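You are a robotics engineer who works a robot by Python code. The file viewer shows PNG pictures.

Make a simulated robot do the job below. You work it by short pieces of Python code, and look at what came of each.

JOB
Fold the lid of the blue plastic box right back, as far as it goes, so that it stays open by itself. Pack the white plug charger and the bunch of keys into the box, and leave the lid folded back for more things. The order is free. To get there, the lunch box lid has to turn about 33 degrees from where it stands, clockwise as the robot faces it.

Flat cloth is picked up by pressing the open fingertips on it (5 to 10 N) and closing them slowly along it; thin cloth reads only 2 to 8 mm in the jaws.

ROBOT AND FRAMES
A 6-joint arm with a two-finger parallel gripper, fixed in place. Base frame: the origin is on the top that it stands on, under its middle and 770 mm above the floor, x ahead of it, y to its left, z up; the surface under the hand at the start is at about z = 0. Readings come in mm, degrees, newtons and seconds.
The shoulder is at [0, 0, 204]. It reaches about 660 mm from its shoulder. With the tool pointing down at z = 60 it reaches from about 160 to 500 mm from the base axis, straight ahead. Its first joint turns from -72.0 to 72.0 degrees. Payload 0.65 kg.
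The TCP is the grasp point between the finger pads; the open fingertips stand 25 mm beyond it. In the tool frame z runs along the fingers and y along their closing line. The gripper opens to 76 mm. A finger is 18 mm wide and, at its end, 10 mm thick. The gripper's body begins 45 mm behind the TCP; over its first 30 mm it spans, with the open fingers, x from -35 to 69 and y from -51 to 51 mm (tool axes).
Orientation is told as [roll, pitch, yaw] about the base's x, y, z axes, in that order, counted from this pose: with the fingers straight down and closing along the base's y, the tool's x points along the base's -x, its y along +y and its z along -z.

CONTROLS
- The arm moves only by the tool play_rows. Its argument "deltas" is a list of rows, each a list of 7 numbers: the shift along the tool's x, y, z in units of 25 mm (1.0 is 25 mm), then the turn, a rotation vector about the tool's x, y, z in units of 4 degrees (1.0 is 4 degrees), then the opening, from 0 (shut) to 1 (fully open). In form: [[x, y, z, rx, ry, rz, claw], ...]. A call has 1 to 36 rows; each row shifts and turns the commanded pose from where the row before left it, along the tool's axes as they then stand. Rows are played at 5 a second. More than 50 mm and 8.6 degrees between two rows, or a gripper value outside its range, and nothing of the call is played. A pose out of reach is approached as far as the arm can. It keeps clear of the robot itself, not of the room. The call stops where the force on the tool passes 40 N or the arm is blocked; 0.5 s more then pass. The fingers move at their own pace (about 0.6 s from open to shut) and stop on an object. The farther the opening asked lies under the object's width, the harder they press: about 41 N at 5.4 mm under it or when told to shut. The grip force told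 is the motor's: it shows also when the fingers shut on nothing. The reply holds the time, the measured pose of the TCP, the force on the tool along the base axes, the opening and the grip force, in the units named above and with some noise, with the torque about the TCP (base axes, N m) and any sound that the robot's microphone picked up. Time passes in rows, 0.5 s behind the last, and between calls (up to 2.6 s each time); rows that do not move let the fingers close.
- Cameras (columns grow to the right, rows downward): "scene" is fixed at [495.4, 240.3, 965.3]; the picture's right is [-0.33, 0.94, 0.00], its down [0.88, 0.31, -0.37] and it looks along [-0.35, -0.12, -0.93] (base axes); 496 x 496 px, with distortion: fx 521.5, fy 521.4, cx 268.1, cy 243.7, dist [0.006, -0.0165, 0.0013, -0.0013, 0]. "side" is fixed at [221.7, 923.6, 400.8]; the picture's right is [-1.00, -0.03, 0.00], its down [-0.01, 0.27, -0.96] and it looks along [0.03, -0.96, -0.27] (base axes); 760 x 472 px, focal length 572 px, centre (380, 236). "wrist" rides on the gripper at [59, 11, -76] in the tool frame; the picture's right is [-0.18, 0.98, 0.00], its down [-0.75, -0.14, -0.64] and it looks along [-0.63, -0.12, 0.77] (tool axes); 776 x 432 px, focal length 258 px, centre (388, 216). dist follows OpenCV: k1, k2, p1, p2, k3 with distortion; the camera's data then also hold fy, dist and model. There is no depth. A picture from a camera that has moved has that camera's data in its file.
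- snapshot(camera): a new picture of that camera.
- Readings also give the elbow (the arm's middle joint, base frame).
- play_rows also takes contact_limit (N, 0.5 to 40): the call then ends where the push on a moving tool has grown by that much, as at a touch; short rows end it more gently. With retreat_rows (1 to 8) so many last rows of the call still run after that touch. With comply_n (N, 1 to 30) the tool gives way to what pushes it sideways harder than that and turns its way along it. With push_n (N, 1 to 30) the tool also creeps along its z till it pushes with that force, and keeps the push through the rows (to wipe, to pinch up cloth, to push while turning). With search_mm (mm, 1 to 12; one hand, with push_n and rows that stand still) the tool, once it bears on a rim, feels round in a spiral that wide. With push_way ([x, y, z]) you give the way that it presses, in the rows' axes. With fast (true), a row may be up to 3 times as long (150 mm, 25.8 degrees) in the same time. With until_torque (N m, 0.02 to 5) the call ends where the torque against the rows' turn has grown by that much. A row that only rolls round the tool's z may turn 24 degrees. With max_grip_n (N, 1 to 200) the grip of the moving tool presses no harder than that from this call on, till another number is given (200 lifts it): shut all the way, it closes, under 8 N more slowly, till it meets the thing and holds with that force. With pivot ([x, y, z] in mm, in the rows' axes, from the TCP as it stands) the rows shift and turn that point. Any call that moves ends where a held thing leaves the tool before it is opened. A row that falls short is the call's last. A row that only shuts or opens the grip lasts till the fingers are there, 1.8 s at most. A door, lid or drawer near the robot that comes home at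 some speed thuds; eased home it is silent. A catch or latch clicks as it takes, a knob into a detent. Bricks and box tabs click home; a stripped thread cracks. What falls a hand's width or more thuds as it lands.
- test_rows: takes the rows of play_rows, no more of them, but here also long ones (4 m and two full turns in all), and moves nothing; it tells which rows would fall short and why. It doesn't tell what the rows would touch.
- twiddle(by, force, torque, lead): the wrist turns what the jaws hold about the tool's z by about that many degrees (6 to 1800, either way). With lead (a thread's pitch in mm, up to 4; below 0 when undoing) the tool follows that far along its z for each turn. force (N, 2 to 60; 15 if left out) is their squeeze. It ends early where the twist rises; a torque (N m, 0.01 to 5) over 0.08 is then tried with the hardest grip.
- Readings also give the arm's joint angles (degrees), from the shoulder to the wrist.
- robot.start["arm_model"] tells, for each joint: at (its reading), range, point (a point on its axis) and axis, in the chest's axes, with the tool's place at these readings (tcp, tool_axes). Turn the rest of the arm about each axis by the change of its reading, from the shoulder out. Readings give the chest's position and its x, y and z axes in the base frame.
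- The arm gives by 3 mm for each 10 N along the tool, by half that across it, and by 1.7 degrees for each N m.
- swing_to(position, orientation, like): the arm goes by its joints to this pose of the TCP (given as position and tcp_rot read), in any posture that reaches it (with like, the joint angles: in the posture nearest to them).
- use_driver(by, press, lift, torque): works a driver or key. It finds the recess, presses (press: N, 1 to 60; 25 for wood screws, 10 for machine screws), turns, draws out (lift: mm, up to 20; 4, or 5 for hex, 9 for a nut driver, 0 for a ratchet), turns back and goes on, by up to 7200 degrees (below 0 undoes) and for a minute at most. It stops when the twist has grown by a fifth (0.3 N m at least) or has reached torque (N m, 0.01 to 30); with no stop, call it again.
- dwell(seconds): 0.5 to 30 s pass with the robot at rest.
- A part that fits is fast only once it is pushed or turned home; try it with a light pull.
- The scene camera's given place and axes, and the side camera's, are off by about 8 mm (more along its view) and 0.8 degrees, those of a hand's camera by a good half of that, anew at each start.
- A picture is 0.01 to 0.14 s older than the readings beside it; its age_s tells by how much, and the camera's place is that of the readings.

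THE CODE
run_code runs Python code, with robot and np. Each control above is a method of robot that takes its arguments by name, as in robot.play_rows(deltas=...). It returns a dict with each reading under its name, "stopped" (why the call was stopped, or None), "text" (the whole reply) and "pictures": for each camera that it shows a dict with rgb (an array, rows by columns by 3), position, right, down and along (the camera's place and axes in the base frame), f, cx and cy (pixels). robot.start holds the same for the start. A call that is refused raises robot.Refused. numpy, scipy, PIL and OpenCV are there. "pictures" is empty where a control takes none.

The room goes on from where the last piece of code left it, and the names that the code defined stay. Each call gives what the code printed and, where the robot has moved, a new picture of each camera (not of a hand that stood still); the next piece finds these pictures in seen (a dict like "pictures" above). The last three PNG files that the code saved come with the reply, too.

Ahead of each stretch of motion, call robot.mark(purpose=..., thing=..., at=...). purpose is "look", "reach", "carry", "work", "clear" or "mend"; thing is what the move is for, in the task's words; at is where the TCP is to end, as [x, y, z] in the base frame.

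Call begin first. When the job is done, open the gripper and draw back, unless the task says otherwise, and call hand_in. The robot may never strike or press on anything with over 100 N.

Request:
begin()

```text
The code runs in /workdir/runs/start0.
t: 0.0
position: [127.3, 199.6, 336.6]
tcp_rot: [0.0, 0.1, 0.1]
ft_force: [-0.5, -0.2, 1.0]
wrist_torque: [0.03, 0.01, 0.03]
gripper_width: 75.9
grip_force: 0.1
joint angles: [-57.3, -10.1, 0.0, 59.4, 0.1, 89.9, 57.2]
elbow: [-17.5, -28.4, 399.7]
chest position: [-0.0, -0.1, 203.9]
chest axes: [[1.0, 0.0002, 0.0], [-0.0002, 1.0, 0.0], [0.0, 0.0, 1.0]]
at 0 s; pictures: scene, wrist, side
```

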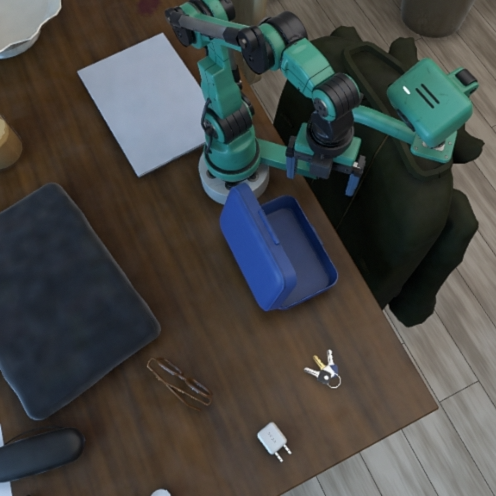

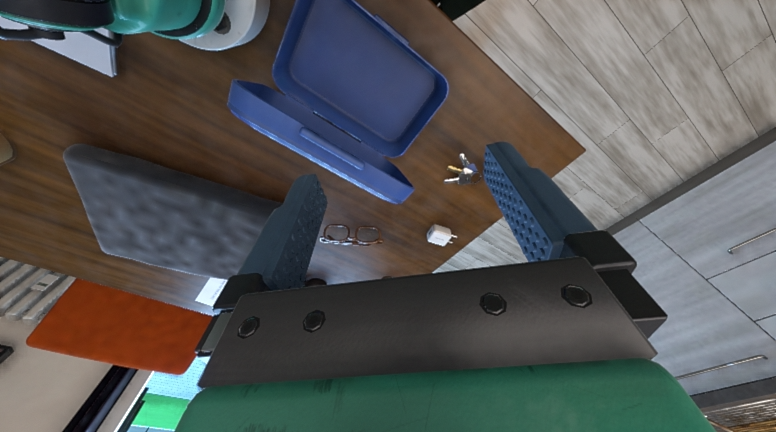

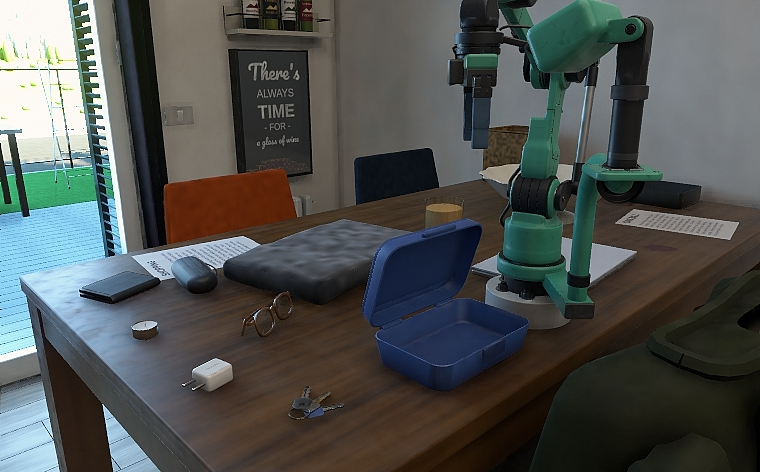

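```python
from PIL import Image
import cv2
S=robot.start
print({k:v for k,v in S.items() if k not in ('pictures',)})
P=S['pictures']
for k,p in P.items():
    print(k,{a:(b if a!='rgb' else b.shape) for a,b in p.items()})
def crop(p,box,s,name):
    im=Image.fromarray(p['rgb']).crop(box)
    im=im.resize((int(im.width*s),int(im.height*s)),Image.BICUBIC)
    im.save(name)
crop(P['scene'],(200,160,360,330),6,'a.png')
crop(P['side'],(340,200,560,410),5,'b.png')
crop(P['wrist'],(210,0,500,220),4,'c.png')
```

```text
{'stopped': None, 'text': 't: 0.0\nposition: [127.3, 199.6, 336.6]\ntcp_rot: [0.0, 0.1, 0.1]\nft_force: [-0.5, -0.2, 1.0]\nwrist_torque: [0.03, 0.01, 0.03]\ngripper_width: 75.9\ngrip_force: 0.1\njoint angles: [-57.3, -10.1, 0.0, 59.4, 0.1, 89.9, 57.2]\nelbow: [-17.5, -28.4, 399.7]\nchest position: [-0.0, -0.1, 203.9]\nchest axes: [[1.0, 0.0002, 0.0], [-0.0002, 1.0, 0.0], [0.0, 0.0, 1.0]]', 't': 0.0, 'position': [127.3, 199.6, 336.6], 'tcp_rot': [0.0, 0.1, 0.1], 'ft_force': [-0.5, -0.2, 1.0], 'wrist_torque': [0.03, 0.01, 0.03], 'gripper_width': 75.9, 'grip_force': 0.1, 'joint angles': [-57.3, -10.1, 0.0, 59.4, 0.1, 89.9, 57.2], 'elbow': [-17.5, -28.4, 399.7], 'chest position': [-0.0, -0.1, 203.9], 'chest axes': [[1.0, 0.0002, 0.0], [-0.0002, 1.0, 0.0], [0.0, 0.0, 1.0]], 'arm_model': {'at': [-57.27, -10.15, 0.0, 59.43, 0.06, 89.93, 57.22], 'range': [[-69.0, 69.0], [-52.0, 84.0], [0.0, 0.0], [28.0, 167.0], [-164.0, 164.0], [-115.0, 115.0], [-172.0, 172.0]], 'point': [[0.0, 0.0, -104.0], [0.0, 0.0, 0.0], [-5.7, -8.9, 59.1], [-19.1, -29.6, 196.9], [74.1, 115.2, 298.6], [128.1, 199.3, 298.6], [128.1, 199.4, 239.6]], 'axis': [[0.0, 0.0, -1.0], [0.0, 0.0, 0.0], [0.0, 0.0, 0.0], [0.0, 0.0, 0.0], [0.5407, 0.8412, 0.0], [-0.8412, 0.5407, 0.0011], [-0.0003, 0.0016, -1.0]],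 'slides': [False, False, False, False, False, False, False], 'tcp': [128.1, 199.6, 132.6], 'tool_axes': [[-1.0, -0.0008, 0.0003], [-0.0008, 1.0, 0.0016], [-0.0003, 0.0016, -1.0]]}}
scene {'position': array([495.4, 240.3, 965.3]), 'right': array([-0.3348,  0.9423,  0.    ]), 'down': array([ 0.8758,  0.3112, -0.3689]), 'along': array([-0.3476, -0.1235, -0.9295]), 'f': 521.5, 'cx': 268.1, 'cy': 243.7, 'fy': 521.4, 'dist': array([ 0.006 , -0.0165,  0.0013, -0.0013,  0.    ]), 'model': 'radial', 'age_s': 0.122, 'rgb': (496, 496, 3)}
wrist {'position': array([ 69. , 210.5, 412.6]), 'right': array([0.1838, 0.983 , 0.0014]), 'down': array([ 0.7522, -0.1416,  0.6436]), 'along': array([ 0.6329, -0.1173, -0.7654]), 'f': 258.5, 'cx': 388.0, 'cy': 216.0, 'age_s': 0.128, 'rgb': (432, 776, 3)}
side {'position': array([221.7, 923.6, 400.8]), 'right': array([-0.9994, -0.0337,  0.    ]), 'down': array([-0.0092,  0.2732, -0.9619]), 'along': array([ 0.0324, -0.9614, -0.2734]), 'f': 571.5, 'cx': 380.0, 'cy': 236.0, 'age_s': 0.131, 'rgb': (472, 760, 3)}
at 0 s; pictures: a.png, b.png, c.png
```

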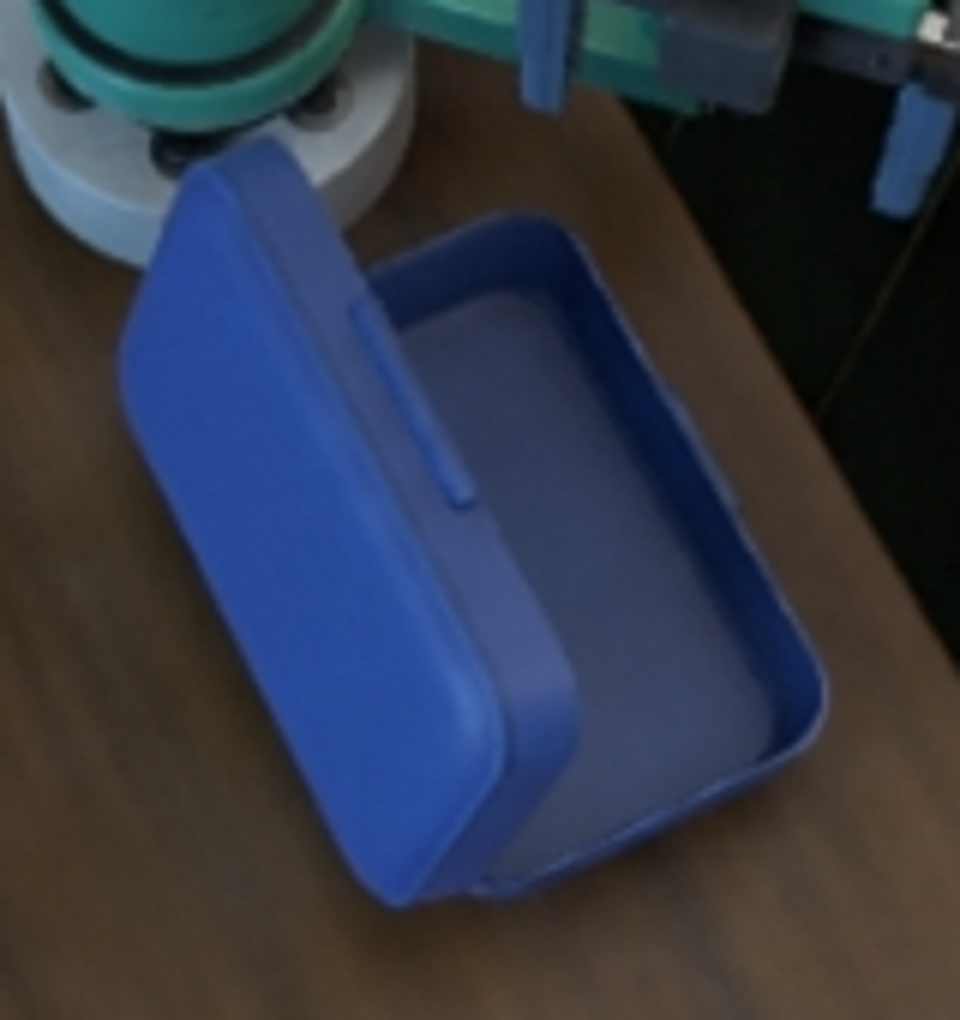

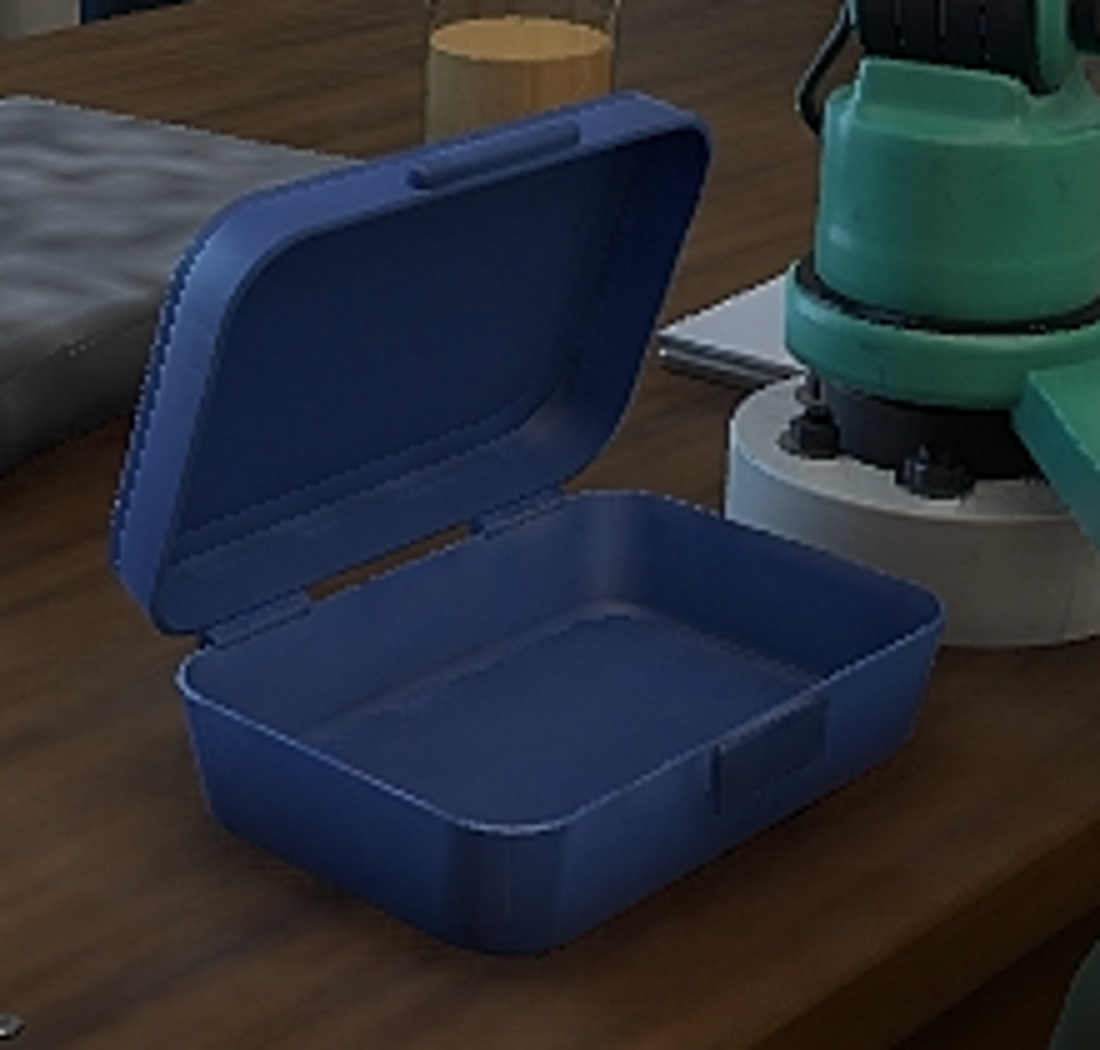

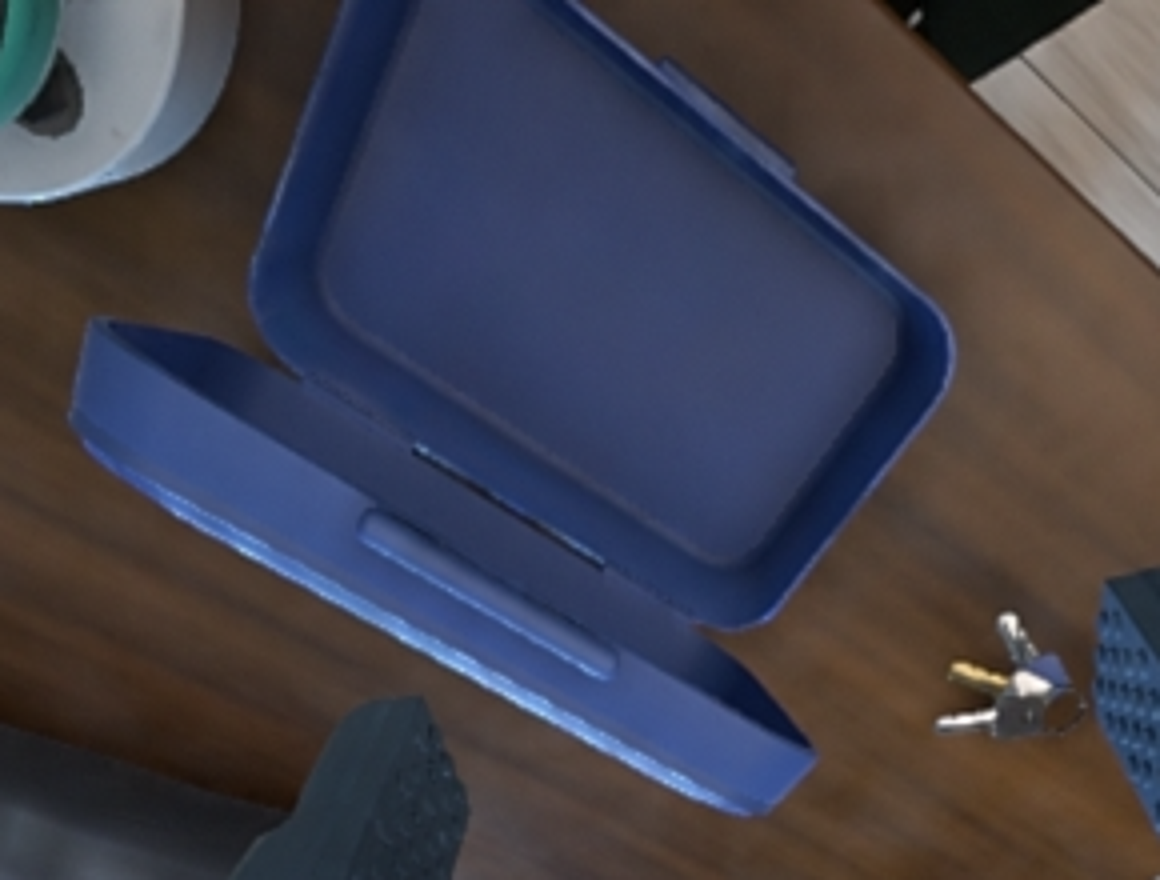

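```python
from scipy.spatial.transform import Rotation as Rot
from scipy.optimize import least_squares
def ray(p,u,v):
    fy=p.get('fy',p['f'])
    if 'dist' in p:
        K=np.array([[p['f'],0,p['cx']],[0,fy,p['cy']],[0,0,1]])
        x,y=cv2.undistortPoints(np.array([[[u,v]]],float),K,np.array(p['dist'],float))[0,0]
    else: x,y=(u-p['cx'])/p['f'],(v-p['cy'])/fy
    d=x*np.array(p['right'])+y*np.array(p['down'])+np.array(p['along'])
    return np.array(p['position'],float),d/np.linalg.norm(d)
def onz(p,u,v,z=0):
    o,d=ray(p,u,v); return o+d*(z-o[2])/d[2]
def proj(p,X):
    X=np.atleast_2d(X)-p['position']
    c=np.stack([X@p['right'],X@p['down'],X@p['along']],1)
    x,y=c[:,0]/c[:,2],c[:,1]/c[:,2]
    if 'dist' in p:
        k1,k2,p1,p2,k3=p['dist']; r=x*x+y*y; f=1+k1*r+k2*r*r+k3*r**3
        x,y=x*f+2*p1*x*y+p2*(r+2*x*x),y*f+p1*(r+2*y*y)+2*p2*x*y
    return np.stack([p['cx']+p['f']*x,p['cy']+p.get('fy',p['f'])*y],1)
def tri(obs):
    A=np.zeros((3,3));b=np.zeros(3);R=[]
    for p,u,v in obs:
        o,d=ray(p,u,v);M=np.eye(3)-np.outer(d,d);A+=M;b+=M@o;R.append((o,M))
    X=np.linalg.solve(A,b)
    return X.round(1),[round(float(np.linalg.norm(M@(X-o))),1) for o,M in R]
def multi(items,name):
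    ims=[]
    for p,box,s in items:
        im=Image.fromarray(p['rgb']).crop(box); ims.append(im.resize((int(im.width*s),int(im.height*s)),Image.BICUBIC))
    W=sum(i.width for i in ims);H=max(i.height for i in ims)
    o=Image.new('RGB',(W,H));x=0
    for i in ims:o.paste(i,(x,0));x+=i.width
    o.save(name)
crop(P['scene'],(245,335,365,475),8,'a.png')
crop(P['side'],(170,340,360,430),7,'b.png')
crop(P['wrist'],(410,140,500,260),9,'c.png')
```

```text
at 0 s; pictures: a.png, b.png, c.png
```

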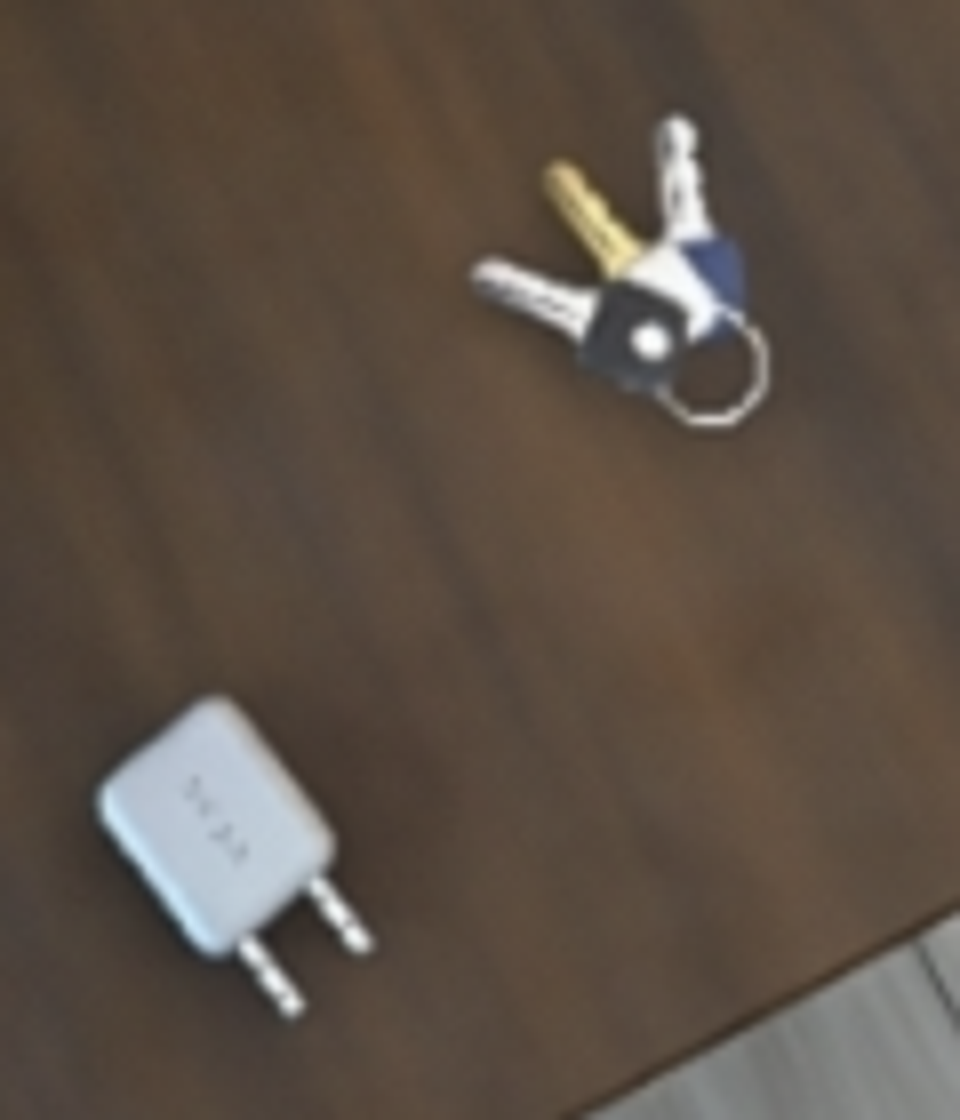

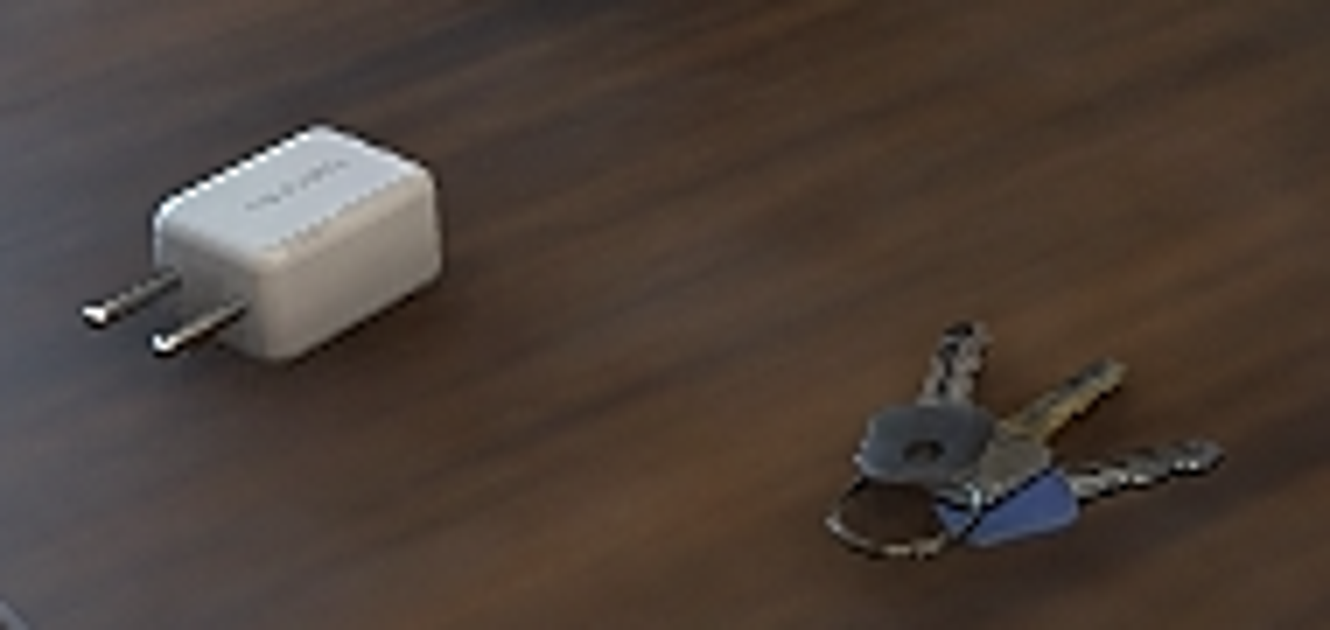

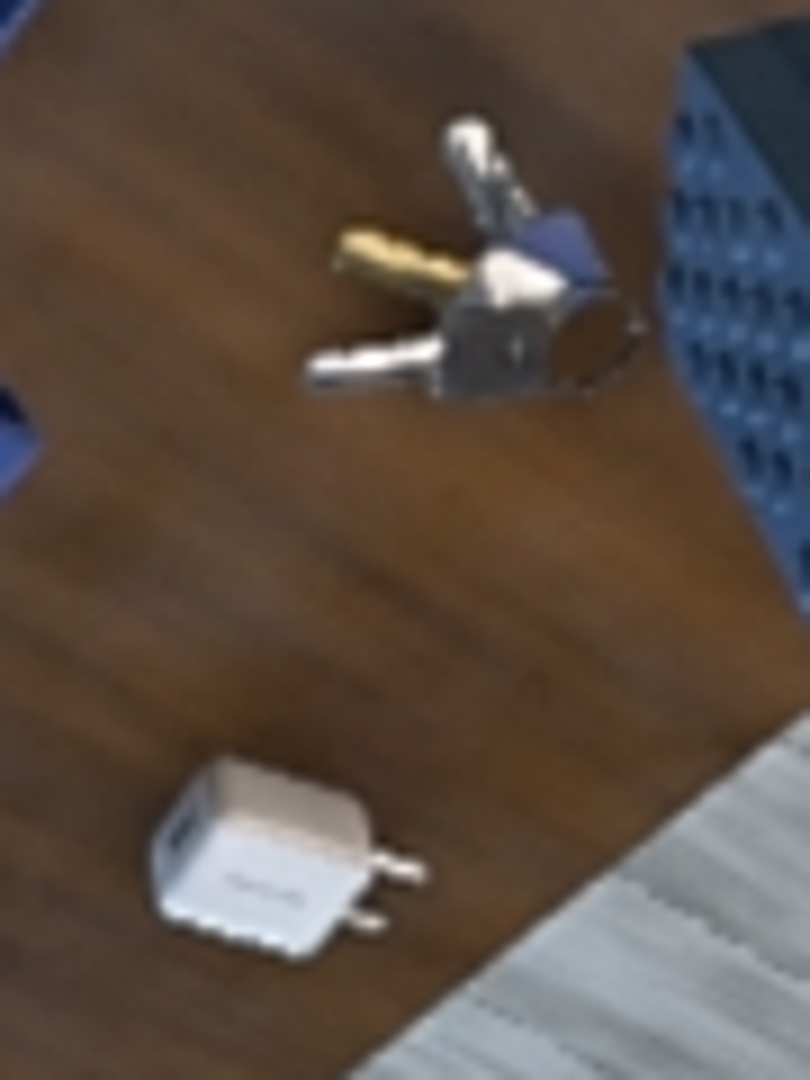

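```python
sc,sd,wr=P['scene'],P['side'],P['wrist']
def m(o,s): return lambda X,Y:(o[0]+X/s,o[1]+Y/s)
A=m((245,335),8);B=m((170,340),7);C=m((410,140),9)
A1=m((200,160),6);B1=m((340,200),5);C1=m((210,0),4)
pts={
'bluetip':dict(sc=A(677,118),sd=B(1222,452),wr=C(462,120)),
'goldtip':dict(sc=A(553,165),sd=B(1122,366),wr=C(338,243)),
'blktip':dict(sc=A(474,270),sd=B(968,322),wr=C(303,370)),
'pinN':dict(sc=A(367,948),sd=B(158,347),wr=C(425,875)),
'pinF':dict(sc=A(297,1012),sd=B(90,317),wr=C(385,922)),
'hole':dict(sc=A(650,340),sd=B(922,450),wr=C(517,352)),
'chtop':dict(sc=A(216,822),sd=B(297,187),wr=C(265,888)),
'tcorner':dict(sc=(438.5,407.5),wr=(585,151)),
'tab1':dict(sc=A1(362,305),sd=B1(578,130),wr=C1(365,522)),
'tab2':dict(sc=A1(468,502),sd=B1(415,180),wr=C1(615,668)),
'h1':dict(sd=B1(470,530),wr=C1(413,447)),
'h2':dict(sd=B1(308,598),wr=C1(605,567)),
'c1':dict(sc=A1(675,395),sd=B1(828,695),wr=C1(665,60)),
'c2':dict(sc=A1(738,505),sd=B1(718,748),wr=C1(795,170)),
}
cams=dict(sc=sc,sd=sd,wr=wr)
for k,o in pts.items(): print(k,tri([(cams[c],*uv) for c,uv in o.items()]))
crop(sc,(270,110,380,210),9,'a.png')
crop(sd,(430,0,680,340),3.5,'b.png')
crop(wr,(220,120,640,320),3,'c.png')
for c in (sc,sd,wr):
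    print(proj(c,np.array([[127.3,199.6-43,311.6],[127.3,199.6+43,311.6],[0,0,0]])))
```

```text
bluetip (array([291.5, 293.4,   1.7]), [5.3, 4.1, 4.6])
goldtip (array([312.2, 269.2,   4.2]), [4.6, 4.0, 4.2])
blktip (array([340.9, 259.9,   6.4]), [5.0, 2.7, 4.6])
pinN (array([485. , 281.9,  12.7]), [3.9, 1.9, 4.0])
pinF (array([501.3, 272. ,  12. ]), [4.0, 1.6, 4.1])
hole (array([342.8, 302.4,   7.1]), [5.3, 3.1, 5.0])
chtop (array([471.6, 242.9,  23.5]), [3.7, 2.4, 3.8])
tcorner (array([326.7, 501.7,   4.9]), [2.4, 2.4])
tab1 (array([144.8, 109.6, 181.8]), [8.2, 7.7, 6.1])
tab2 (array([192.3, 156.7, 181.3]), [7.1, 5.0, 6.1])
h1 (array([165.8,  89.1,  50.5]), [0.8, 0.8])
h2 (array([217.9, 143.3,  51.6]), [2.1, 2.1])
c1 (array([ 79.1, 190.8,  42.3]), [8.4, 8.3, 4.8])
c2 (array([111.6, 222.4,  43.1]), [7.4, 5.7, 5.8])
[[299.09236113 168.75550348]
 [356.9721182  186.66154588]
 [239.3466997  171.35380643]]
[[470.53284077 143.44608126]
 [479.1550405  151.98861376]
 [525.8216037  314.04413839]]
[[297.0413959  187.00683181]
 [486.60906513 155.85466932]
 [196.24808134 -34.50423402]]
at 0 s; pictures: a.png, b.png, c.png
```

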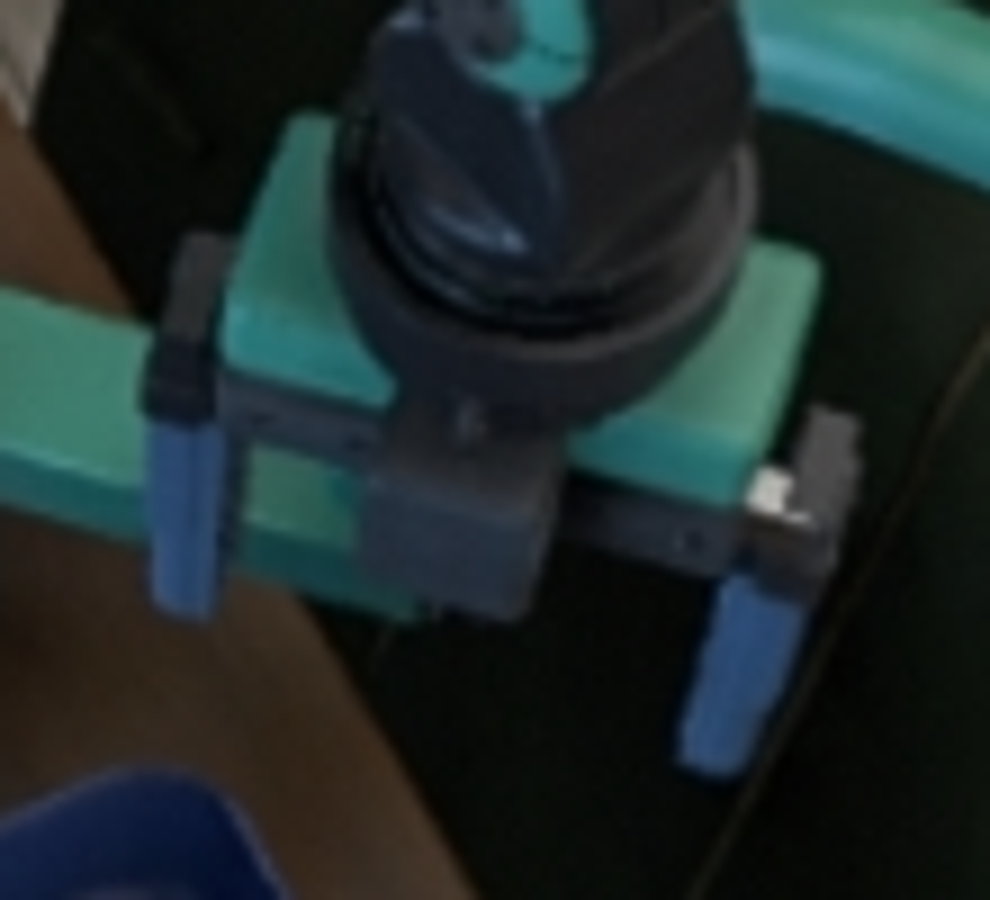

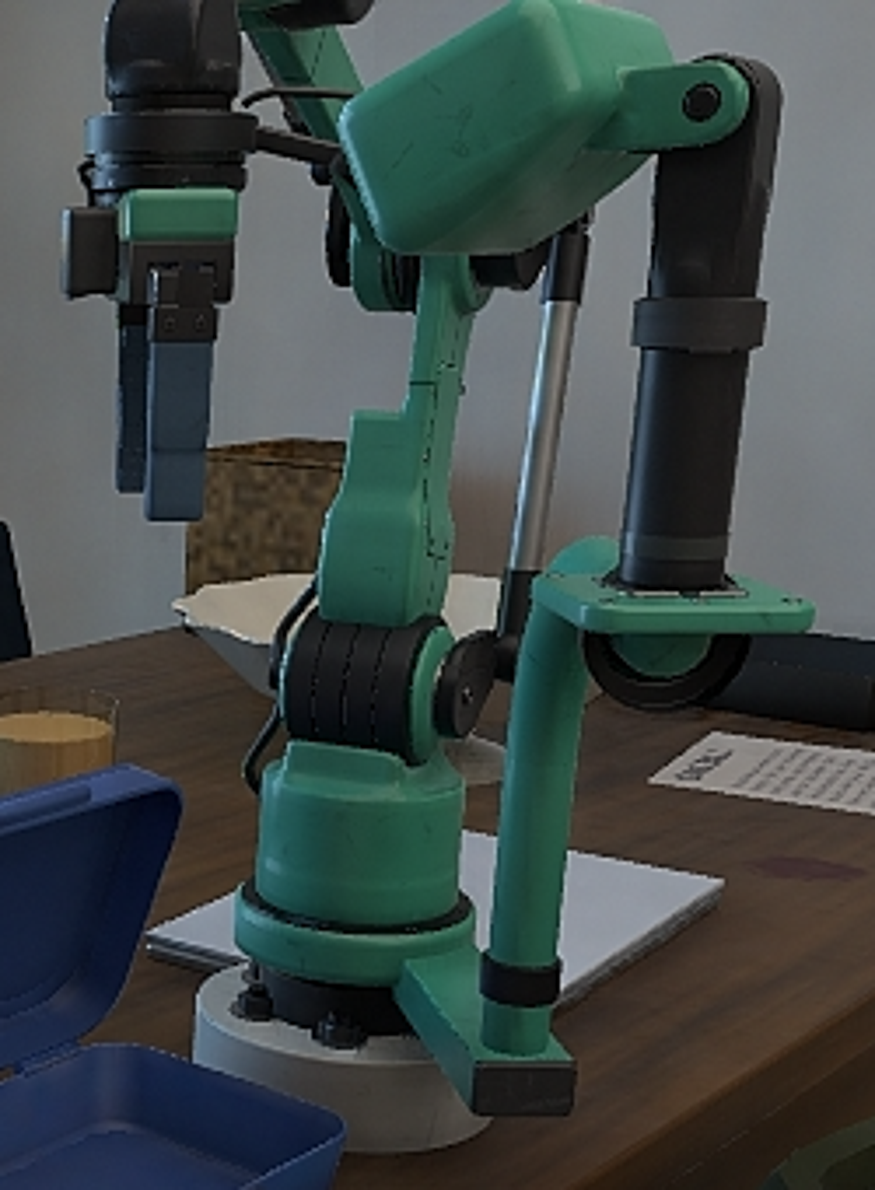

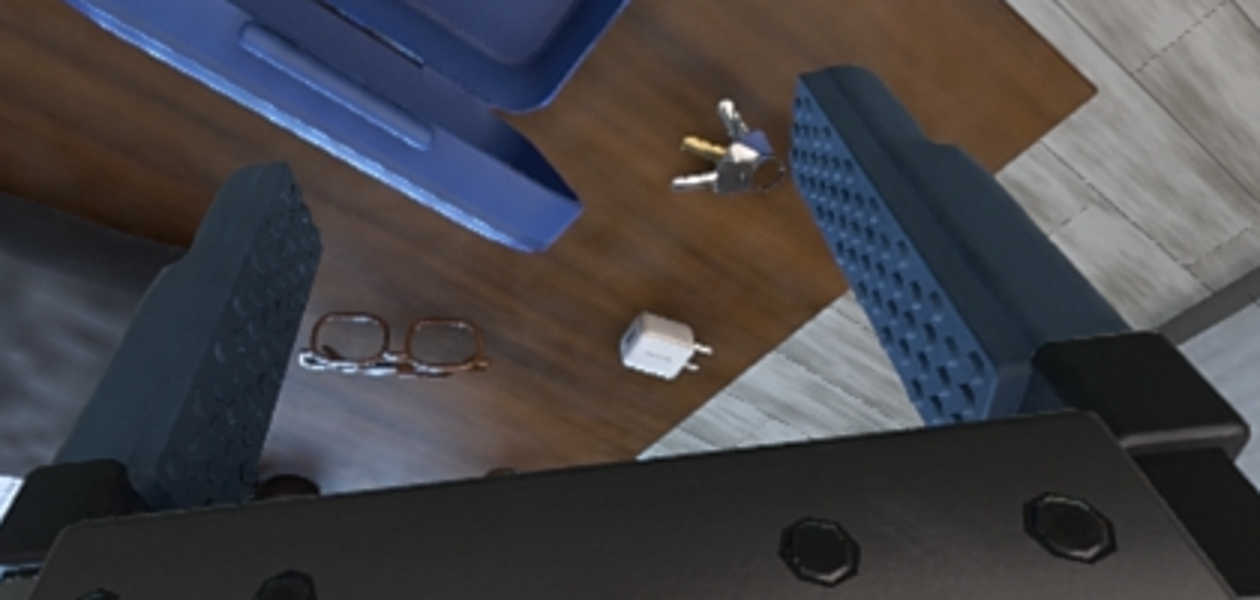

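```python
A2=m((270,110),9);B2=m((430,0),3.5);C2=m((220,120),3)
known=[('sc',A2(185,617),[136.3,156.6,311.6]),('sc',A2(708,775),[136.3,242.6,311.6]),
('sd',B2(173,520),[127.3,247.6,311.6]),('sd',B2(117,492),[136.3,159,311.6]),
('wr',C2(800,73),[118.3,237.6,311.6]),('wr',C2(287,162),[118.3,161.6,311.6])]
zpri={'tcorner':(0,1),'bluetip':(2,1.5)}
def adj(p,x):
    q=dict(p);R=Rot.from_rotvec(np.radians(x[3:6]))
    q['position']=np.array(p['position'])+x[:3]
    for k in('right','down','along'):q[k]=R.apply(p[k])
    return q
names=list(pts)
X0=np.concatenate([np.zeros(18)]+[tri([(cams[c],*uv) for c,uv in pts[k].items()])[0] for k in names])
def res(x):
    cc={c:adj(cams[c],x[6*i:6*i+6]) for i,c in enumerate(cams)}
    r=[]
    for i,c in enumerate(cams):
        s=0.55 if c=='wr' else 1
        r+=list(x[6*i:6*i+3]/(6*s))+list(x[6*i+3:6*i+6]/(0.55*s))
    for j,k in enumerate(names):
        X=x[18+3*j:21+3*j]
        for c,uv in pts[k].items(): r+=list((proj(cc[c],X)[0]-uv)/0.7)
        if k in zpri:r.append((X[2]-zpri[k][0])/zpri[k][1])
    for c,uv,X in known: r+=list((proj(cc[c],np.array(X))[0]-uv)/(3 if c=='wr' else 1))
    return np.array(r)
sol=least_squares(res,X0)
print(sol.cost,sol.x[:18].reshape(3,6).round(2))
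CC={c:adj(cams[c],sol.x[6*i:6*i+6]) for i,c in enumerate(cams)}
for j,k in enumerate(names):
    X=sol.x[18+3*j:21+3*j];print(k,X.round(1),[(proj(CC[c],X)[0]-uv).round(1) for c,uv in pts[k].items()])
for c,uv,X in known: print(c,(proj(CC[c],np.array(X))[0]-uv).round(1))
from PIL import ImageDraw
def overlay(p,box,s,curves,name=None):
    im=Image.fromarray(p['rgb']).crop(box);im=im.resize((int(im.width*s),int(im.height*s)),Image.BICUBIC)
    d=ImageDraw.Draw(im)
    for cv in curves:
        uv=(proj(p,np.array(cv,float))-box[:2])*s
        if len(uv)==1: d.ellipse([uv[0,0]-3,uv[0,1]-3,uv[0,0]+3,uv[0,1]+3],outline='red')
        else: d.line([tuple(a) for a in uv],fill='red',width=1)
    if name: im.save(name)
    return im
t=np.linspace(0,2*np.pi,60)
circ=lambda r,z:np.stack([r*np.cos(t),r*np.sin(t),0*t+z],1)
overlay(CC['sc'],(180,120,300,220),8,[circ(70,0),circ(70,40)],'a.png')
overlay(CC['sd'],(460,230,620,350),6,[circ(70,0),circ(70,40)],'b.png')
```

```text
16.19863288887555 [[-1.51  5.98  6.35 -0.19  0.28 -0.59]
 [-0.74 -8.25 -3.44  0.13 -0.3  -0.07]
 [-4.95 -5.29  2.57  0.12  0.21  0.06]]
bluetip [287.4 294.2   2. ] [array([-0.1, -0.2]), array([-0.2, -0. ]), array([ 0.1, -0.1])]
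goldtip [308.  269.8   4.2] [array([-0.3,  0. ]), array([-0.2, -0.2]), array([ 0.3, -0.4])]
blktip [336.8 260.4   6.8] [array([0.1, 0.1]), array([0.4, 0.2]), array([-0.1,  0.6])]
pinN [480.7 281.7  12.8] [array([0.2, 0.4]), array([ 0.2, -0.1]), array([-0.2, -0.2])]
pinF [497.  271.6  12.4] [array([0.2, 0.1]), array([0.1, 0.1]), array([-0.3,  0.2])]
hole [338.8 303.2   7.4] [array([0.3, 0.2]), array([ 0.1, -0.1]), array([-0.3, -0. ])]
chtop [467.1 242.8  23.6] [array([ 0., -0.]), array([-0.1, -0. ]), array([-0. , -0.1])]
tcorner [3.233e+02 5.060e+02 1.000e-01] [array([-0.7,  0.3]), array([ 0.5, -0.3])]
tab1 [139.8 110.5 182. ] [array([ 0.5, -0.5]), array([-0.9,  0.2]), array([-0.2, -0.2])]
tab2 [187.7 157.5 180.7] [array([0.3, 0.4]), array([-0.1, -0.2]), array([-0.3, -0.2])]
h1 [163.8  81.1  43.8] [array([0.9, 0.3]), array([-0. ,  0.8])]
h2 [216.6 137.1  46.2] [array([-0.2, -0.1]), array([ 0. , -0.2])]
c1 [ 74.2 191.2  42.3] [array([-0.4, -1.1]), array([-0.9,  0.2]), array([ 0.4, -0.3])]
c2 [107.2 223.5  42.8] [array([0.1, 0.3]), array([ 0.4, -0. ]), array([-0.1,  0.2])]
sc [ 0.1 -0. ]
sc [-0.4 -0.2]
sd [0.5 0.2]
sd [ 0.4 -0.5]
wr [-1.2  1.1]
wr [-0.   0.2]
at 0 s; pictures: a.png, b.png
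```

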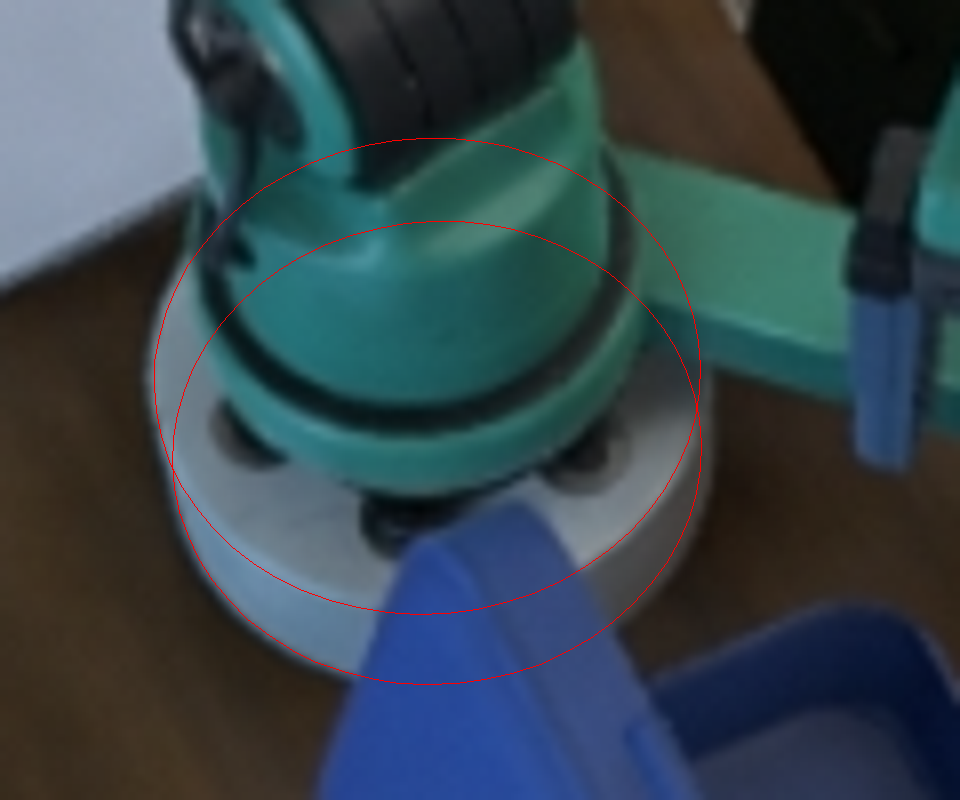

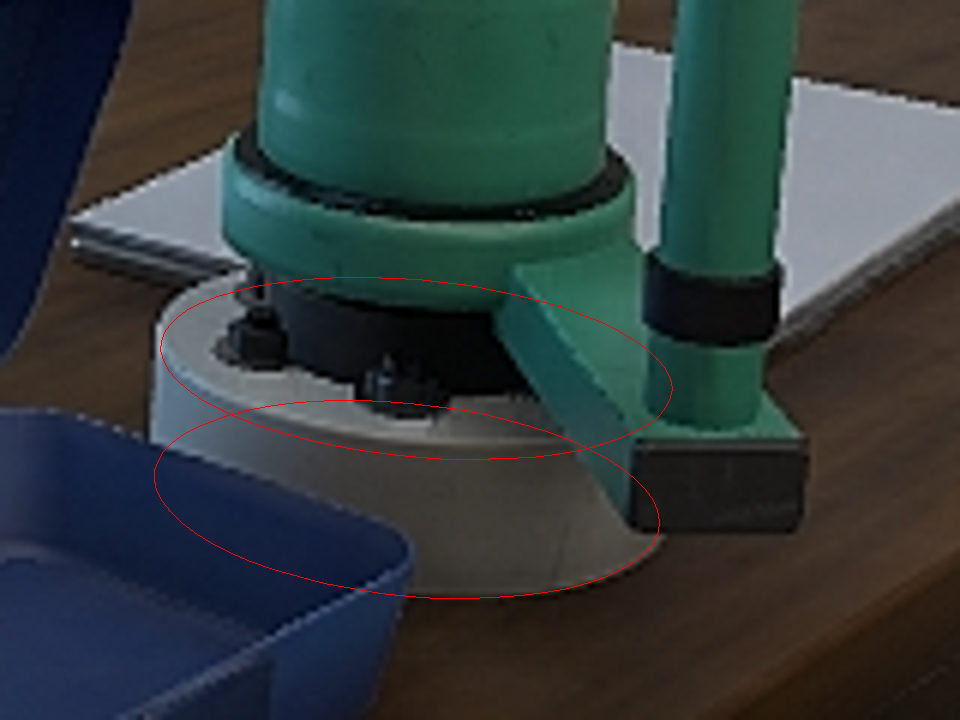

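```python
def rrect(L,W,r,n=8):
    o=[]
    for (sx,sy,a0) in((1,1,0),(-1,1,90),(-1,-1,180),(1,-1,270)):
        for a in np.radians(np.linspace(a0,a0+90,n)):
            o.append([sx*(L/2-r)+r*np.cos(a),sy*(W/2-r)+r*np.sin(a)])
    o.append(o[0]);return np.array(o)
ez=np.array([0,0,1.])
def boxmodel(cx,cy,yaw,L,W,H,ang,hl=24,g=3,r=18):
    u=np.array([np.cos(np.radians(yaw)),np.sin(np.radians(yaw)),0]);n=np.cross(ez,u)
    c=np.array([cx,cy,H]);rr=rrect(L,W,r)
    rim=c+rr[:,:1]*u+rr[:,1:]*n
    h=c-n*(W/2+g);a=np.radians(ang);e=n*np.cos(a)+ez*np.sin(a);k=-n*np.sin(a)+ez*np.cos(a)
    lid=h+rr[:,:1]*u+(rr[:,1:]+W/2+g)*e
    return [rim,lid,lid+k*hl,[h-u*80,h+u*80]]
bm=boxmodel(141,158,45,186,132,45,72.5)
overlay(CC['sc'],(200,160,360,330),6,bm,'a.png')
overlay(CC['sd'],(340,200,560,410),5,bm,'b.png')
overlay(CC['wr'],(210,0,500,220),4,bm,'c.png')
```

```text
at 0 s; pictures: a.png, b.png, c.png
```

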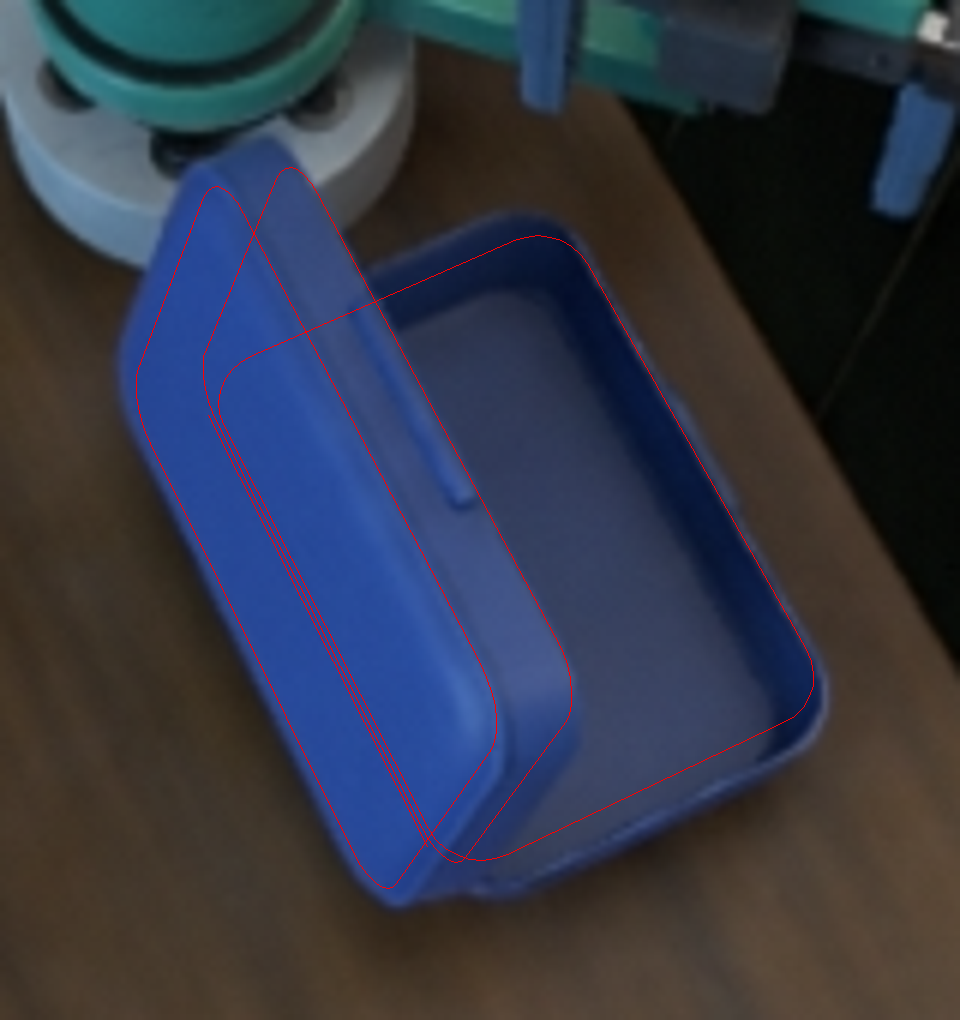

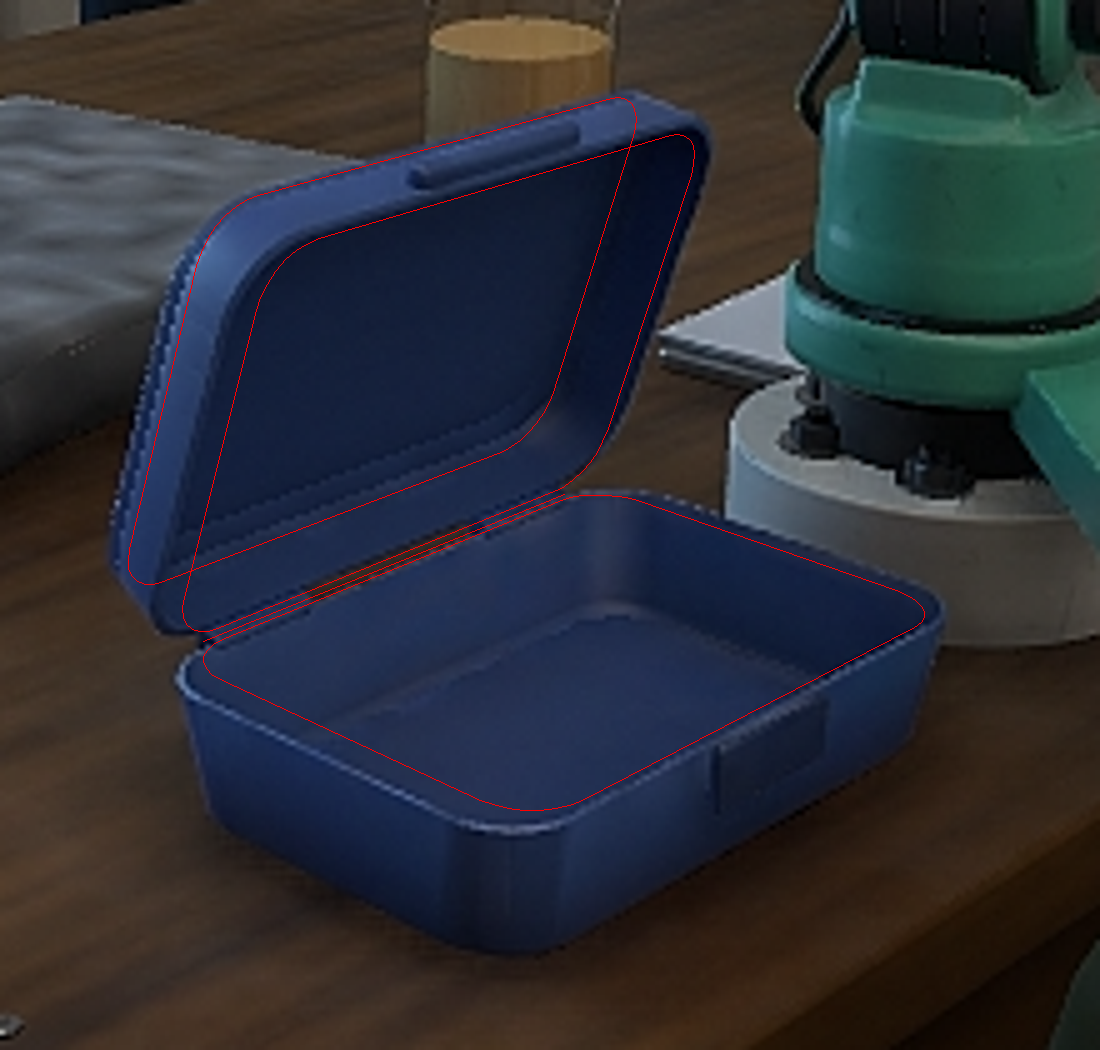

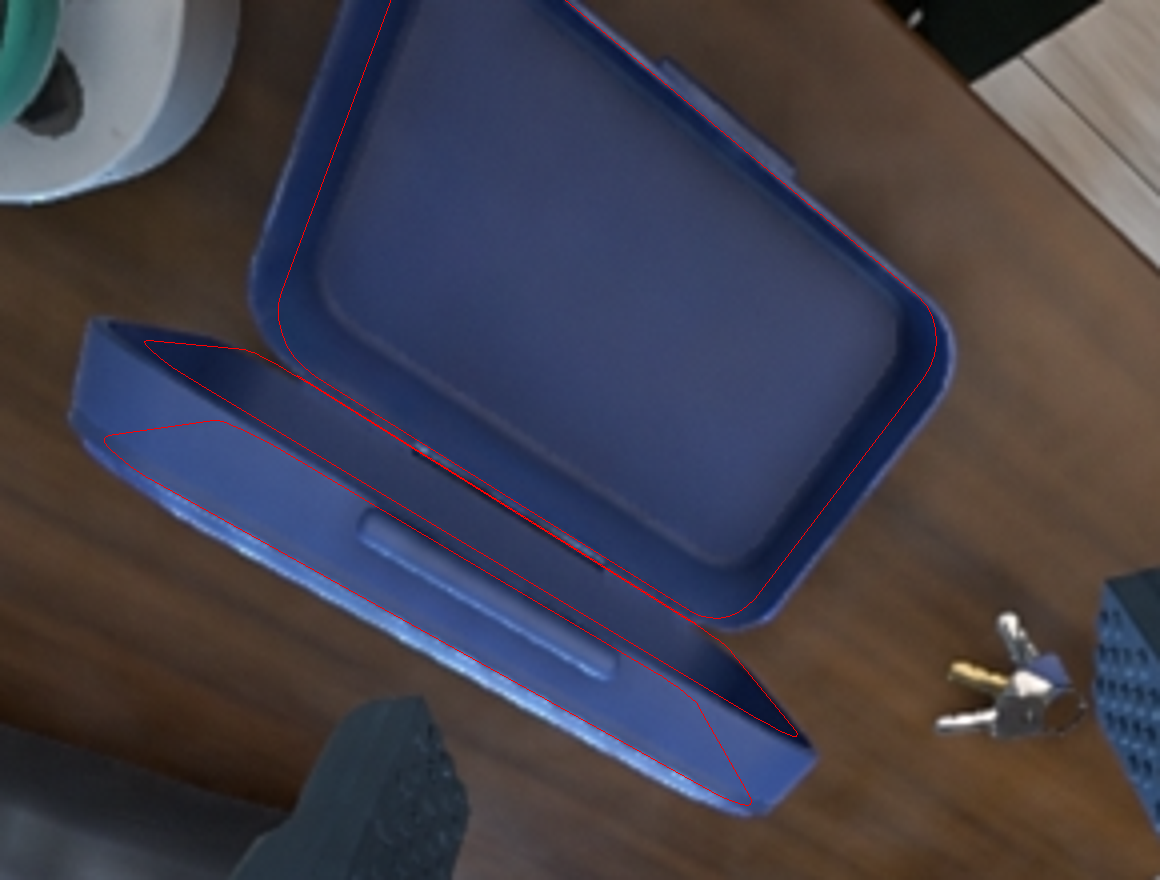

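```python
def block(cx,cy,yaw,L,W,H,r=4,z0=0):
    u=np.array([np.cos(np.radians(yaw)),np.sin(np.radians(yaw)),0]);n=np.cross(ez,u);rr=rrect(L,W,r)
    b=np.array([cx,cy,z0])+rr[:,:1]*u+rr[:,1:]*n
    return [b+ez*1,b+ez*(H-1)]
def hcat(ims,name):
    o=Image.new('RGB',(sum(i.width for i in ims),max(i.height for i in ims)));x=0
    for i in ims:o.paste(i,(x,0));x+=i.width
    o.save(name)
ch=block(467.1,242.8,56,42,35,24)
hcat([overlay(CC['sc'],(250,415,300,465),10,ch),overlay(CC['sd'],(180,350,240,400),10,ch),overlay(CC['wr'],(420,215,462,257),12,ch)],'a.png')
for nm,uv,z in [('blk c1',(578,365),7),('blk c2',(648,395),7),('blk c3',(612,280),7),('blue c1',(735,238),2),('blue c2',(747,300),2),('ringc',(712,368),5),('ringend',(745,418),5)]:
    print(nm,onz(CC['sc'],*A(*uv),z).round(1))
R0=Rot.from_matrix(np.diag([-1.,1,-1]))
def Rof(rpy): return Rot.from_euler('xyz',rpy,degrees=True)*R0
def Ryl(yaw,lean=0,roll=0): return Rof([roll,-lean,yaw])
state=dict(r=S)
def cur():
    r=state['r'];return np.array(r['position'],float),Rof(r['tcp_rot'])
def torows(poses):
    p,R=cur();rows=[]
    for q,Q,g in poses:
        rows.append([float(a) for a in list(R.inv().apply(q-p)/25)+list(np.degrees((R.inv()*Q).as_rotvec())/4)+[np.clip(g/76,0,1)]]);p,R=q,Q
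    return rows
for lean in (10,14,18,22):
    Q=Ryl(56,lean);zt=Q.apply([0,0,1]);tip=np.array([467.1,242.8,12])+zt*6;g=tip-25*zt
    print(lean,zt.round(2),g.round(1),robot.test_rows(deltas=torows([(g-zt*55,Q,60),(g,Q,60),(g+ez*40,Q,60)]))['text'])
```

```text
blk c1 [349.1 288.7   7. ]
blk c2 [350.3 305.5   7. ]
blk c3 [328.6 290.6   7. ]
blue c1 [309.6 314.7   2. ]
blue c2 [322.1 321.2   2. ]
ringc [339.6 317.6   5. ]
ringend [347.7 327.7   5. ]
10 [ 0.1   0.14 -0.98] [465.3 240.1  30.7] would fall short: row 2 (row 2: joint 2 at its end (1 is at the shoulder); short by 6.0 mm and 0.0 degrees; another posture of the arm reaches the last pose)
14 [ 0.14  0.2  -0.97] [464.5 239.   30.4] every row is in reach
18 [ 0.17  0.26 -0.95] [463.8 237.9  30.1] every row is in reach
22 [ 0.21  0.31 -0.93] [463.1 236.9  29.6] every row is in reach
at 0 s; pictures: scene, wrist, side, a.png
```

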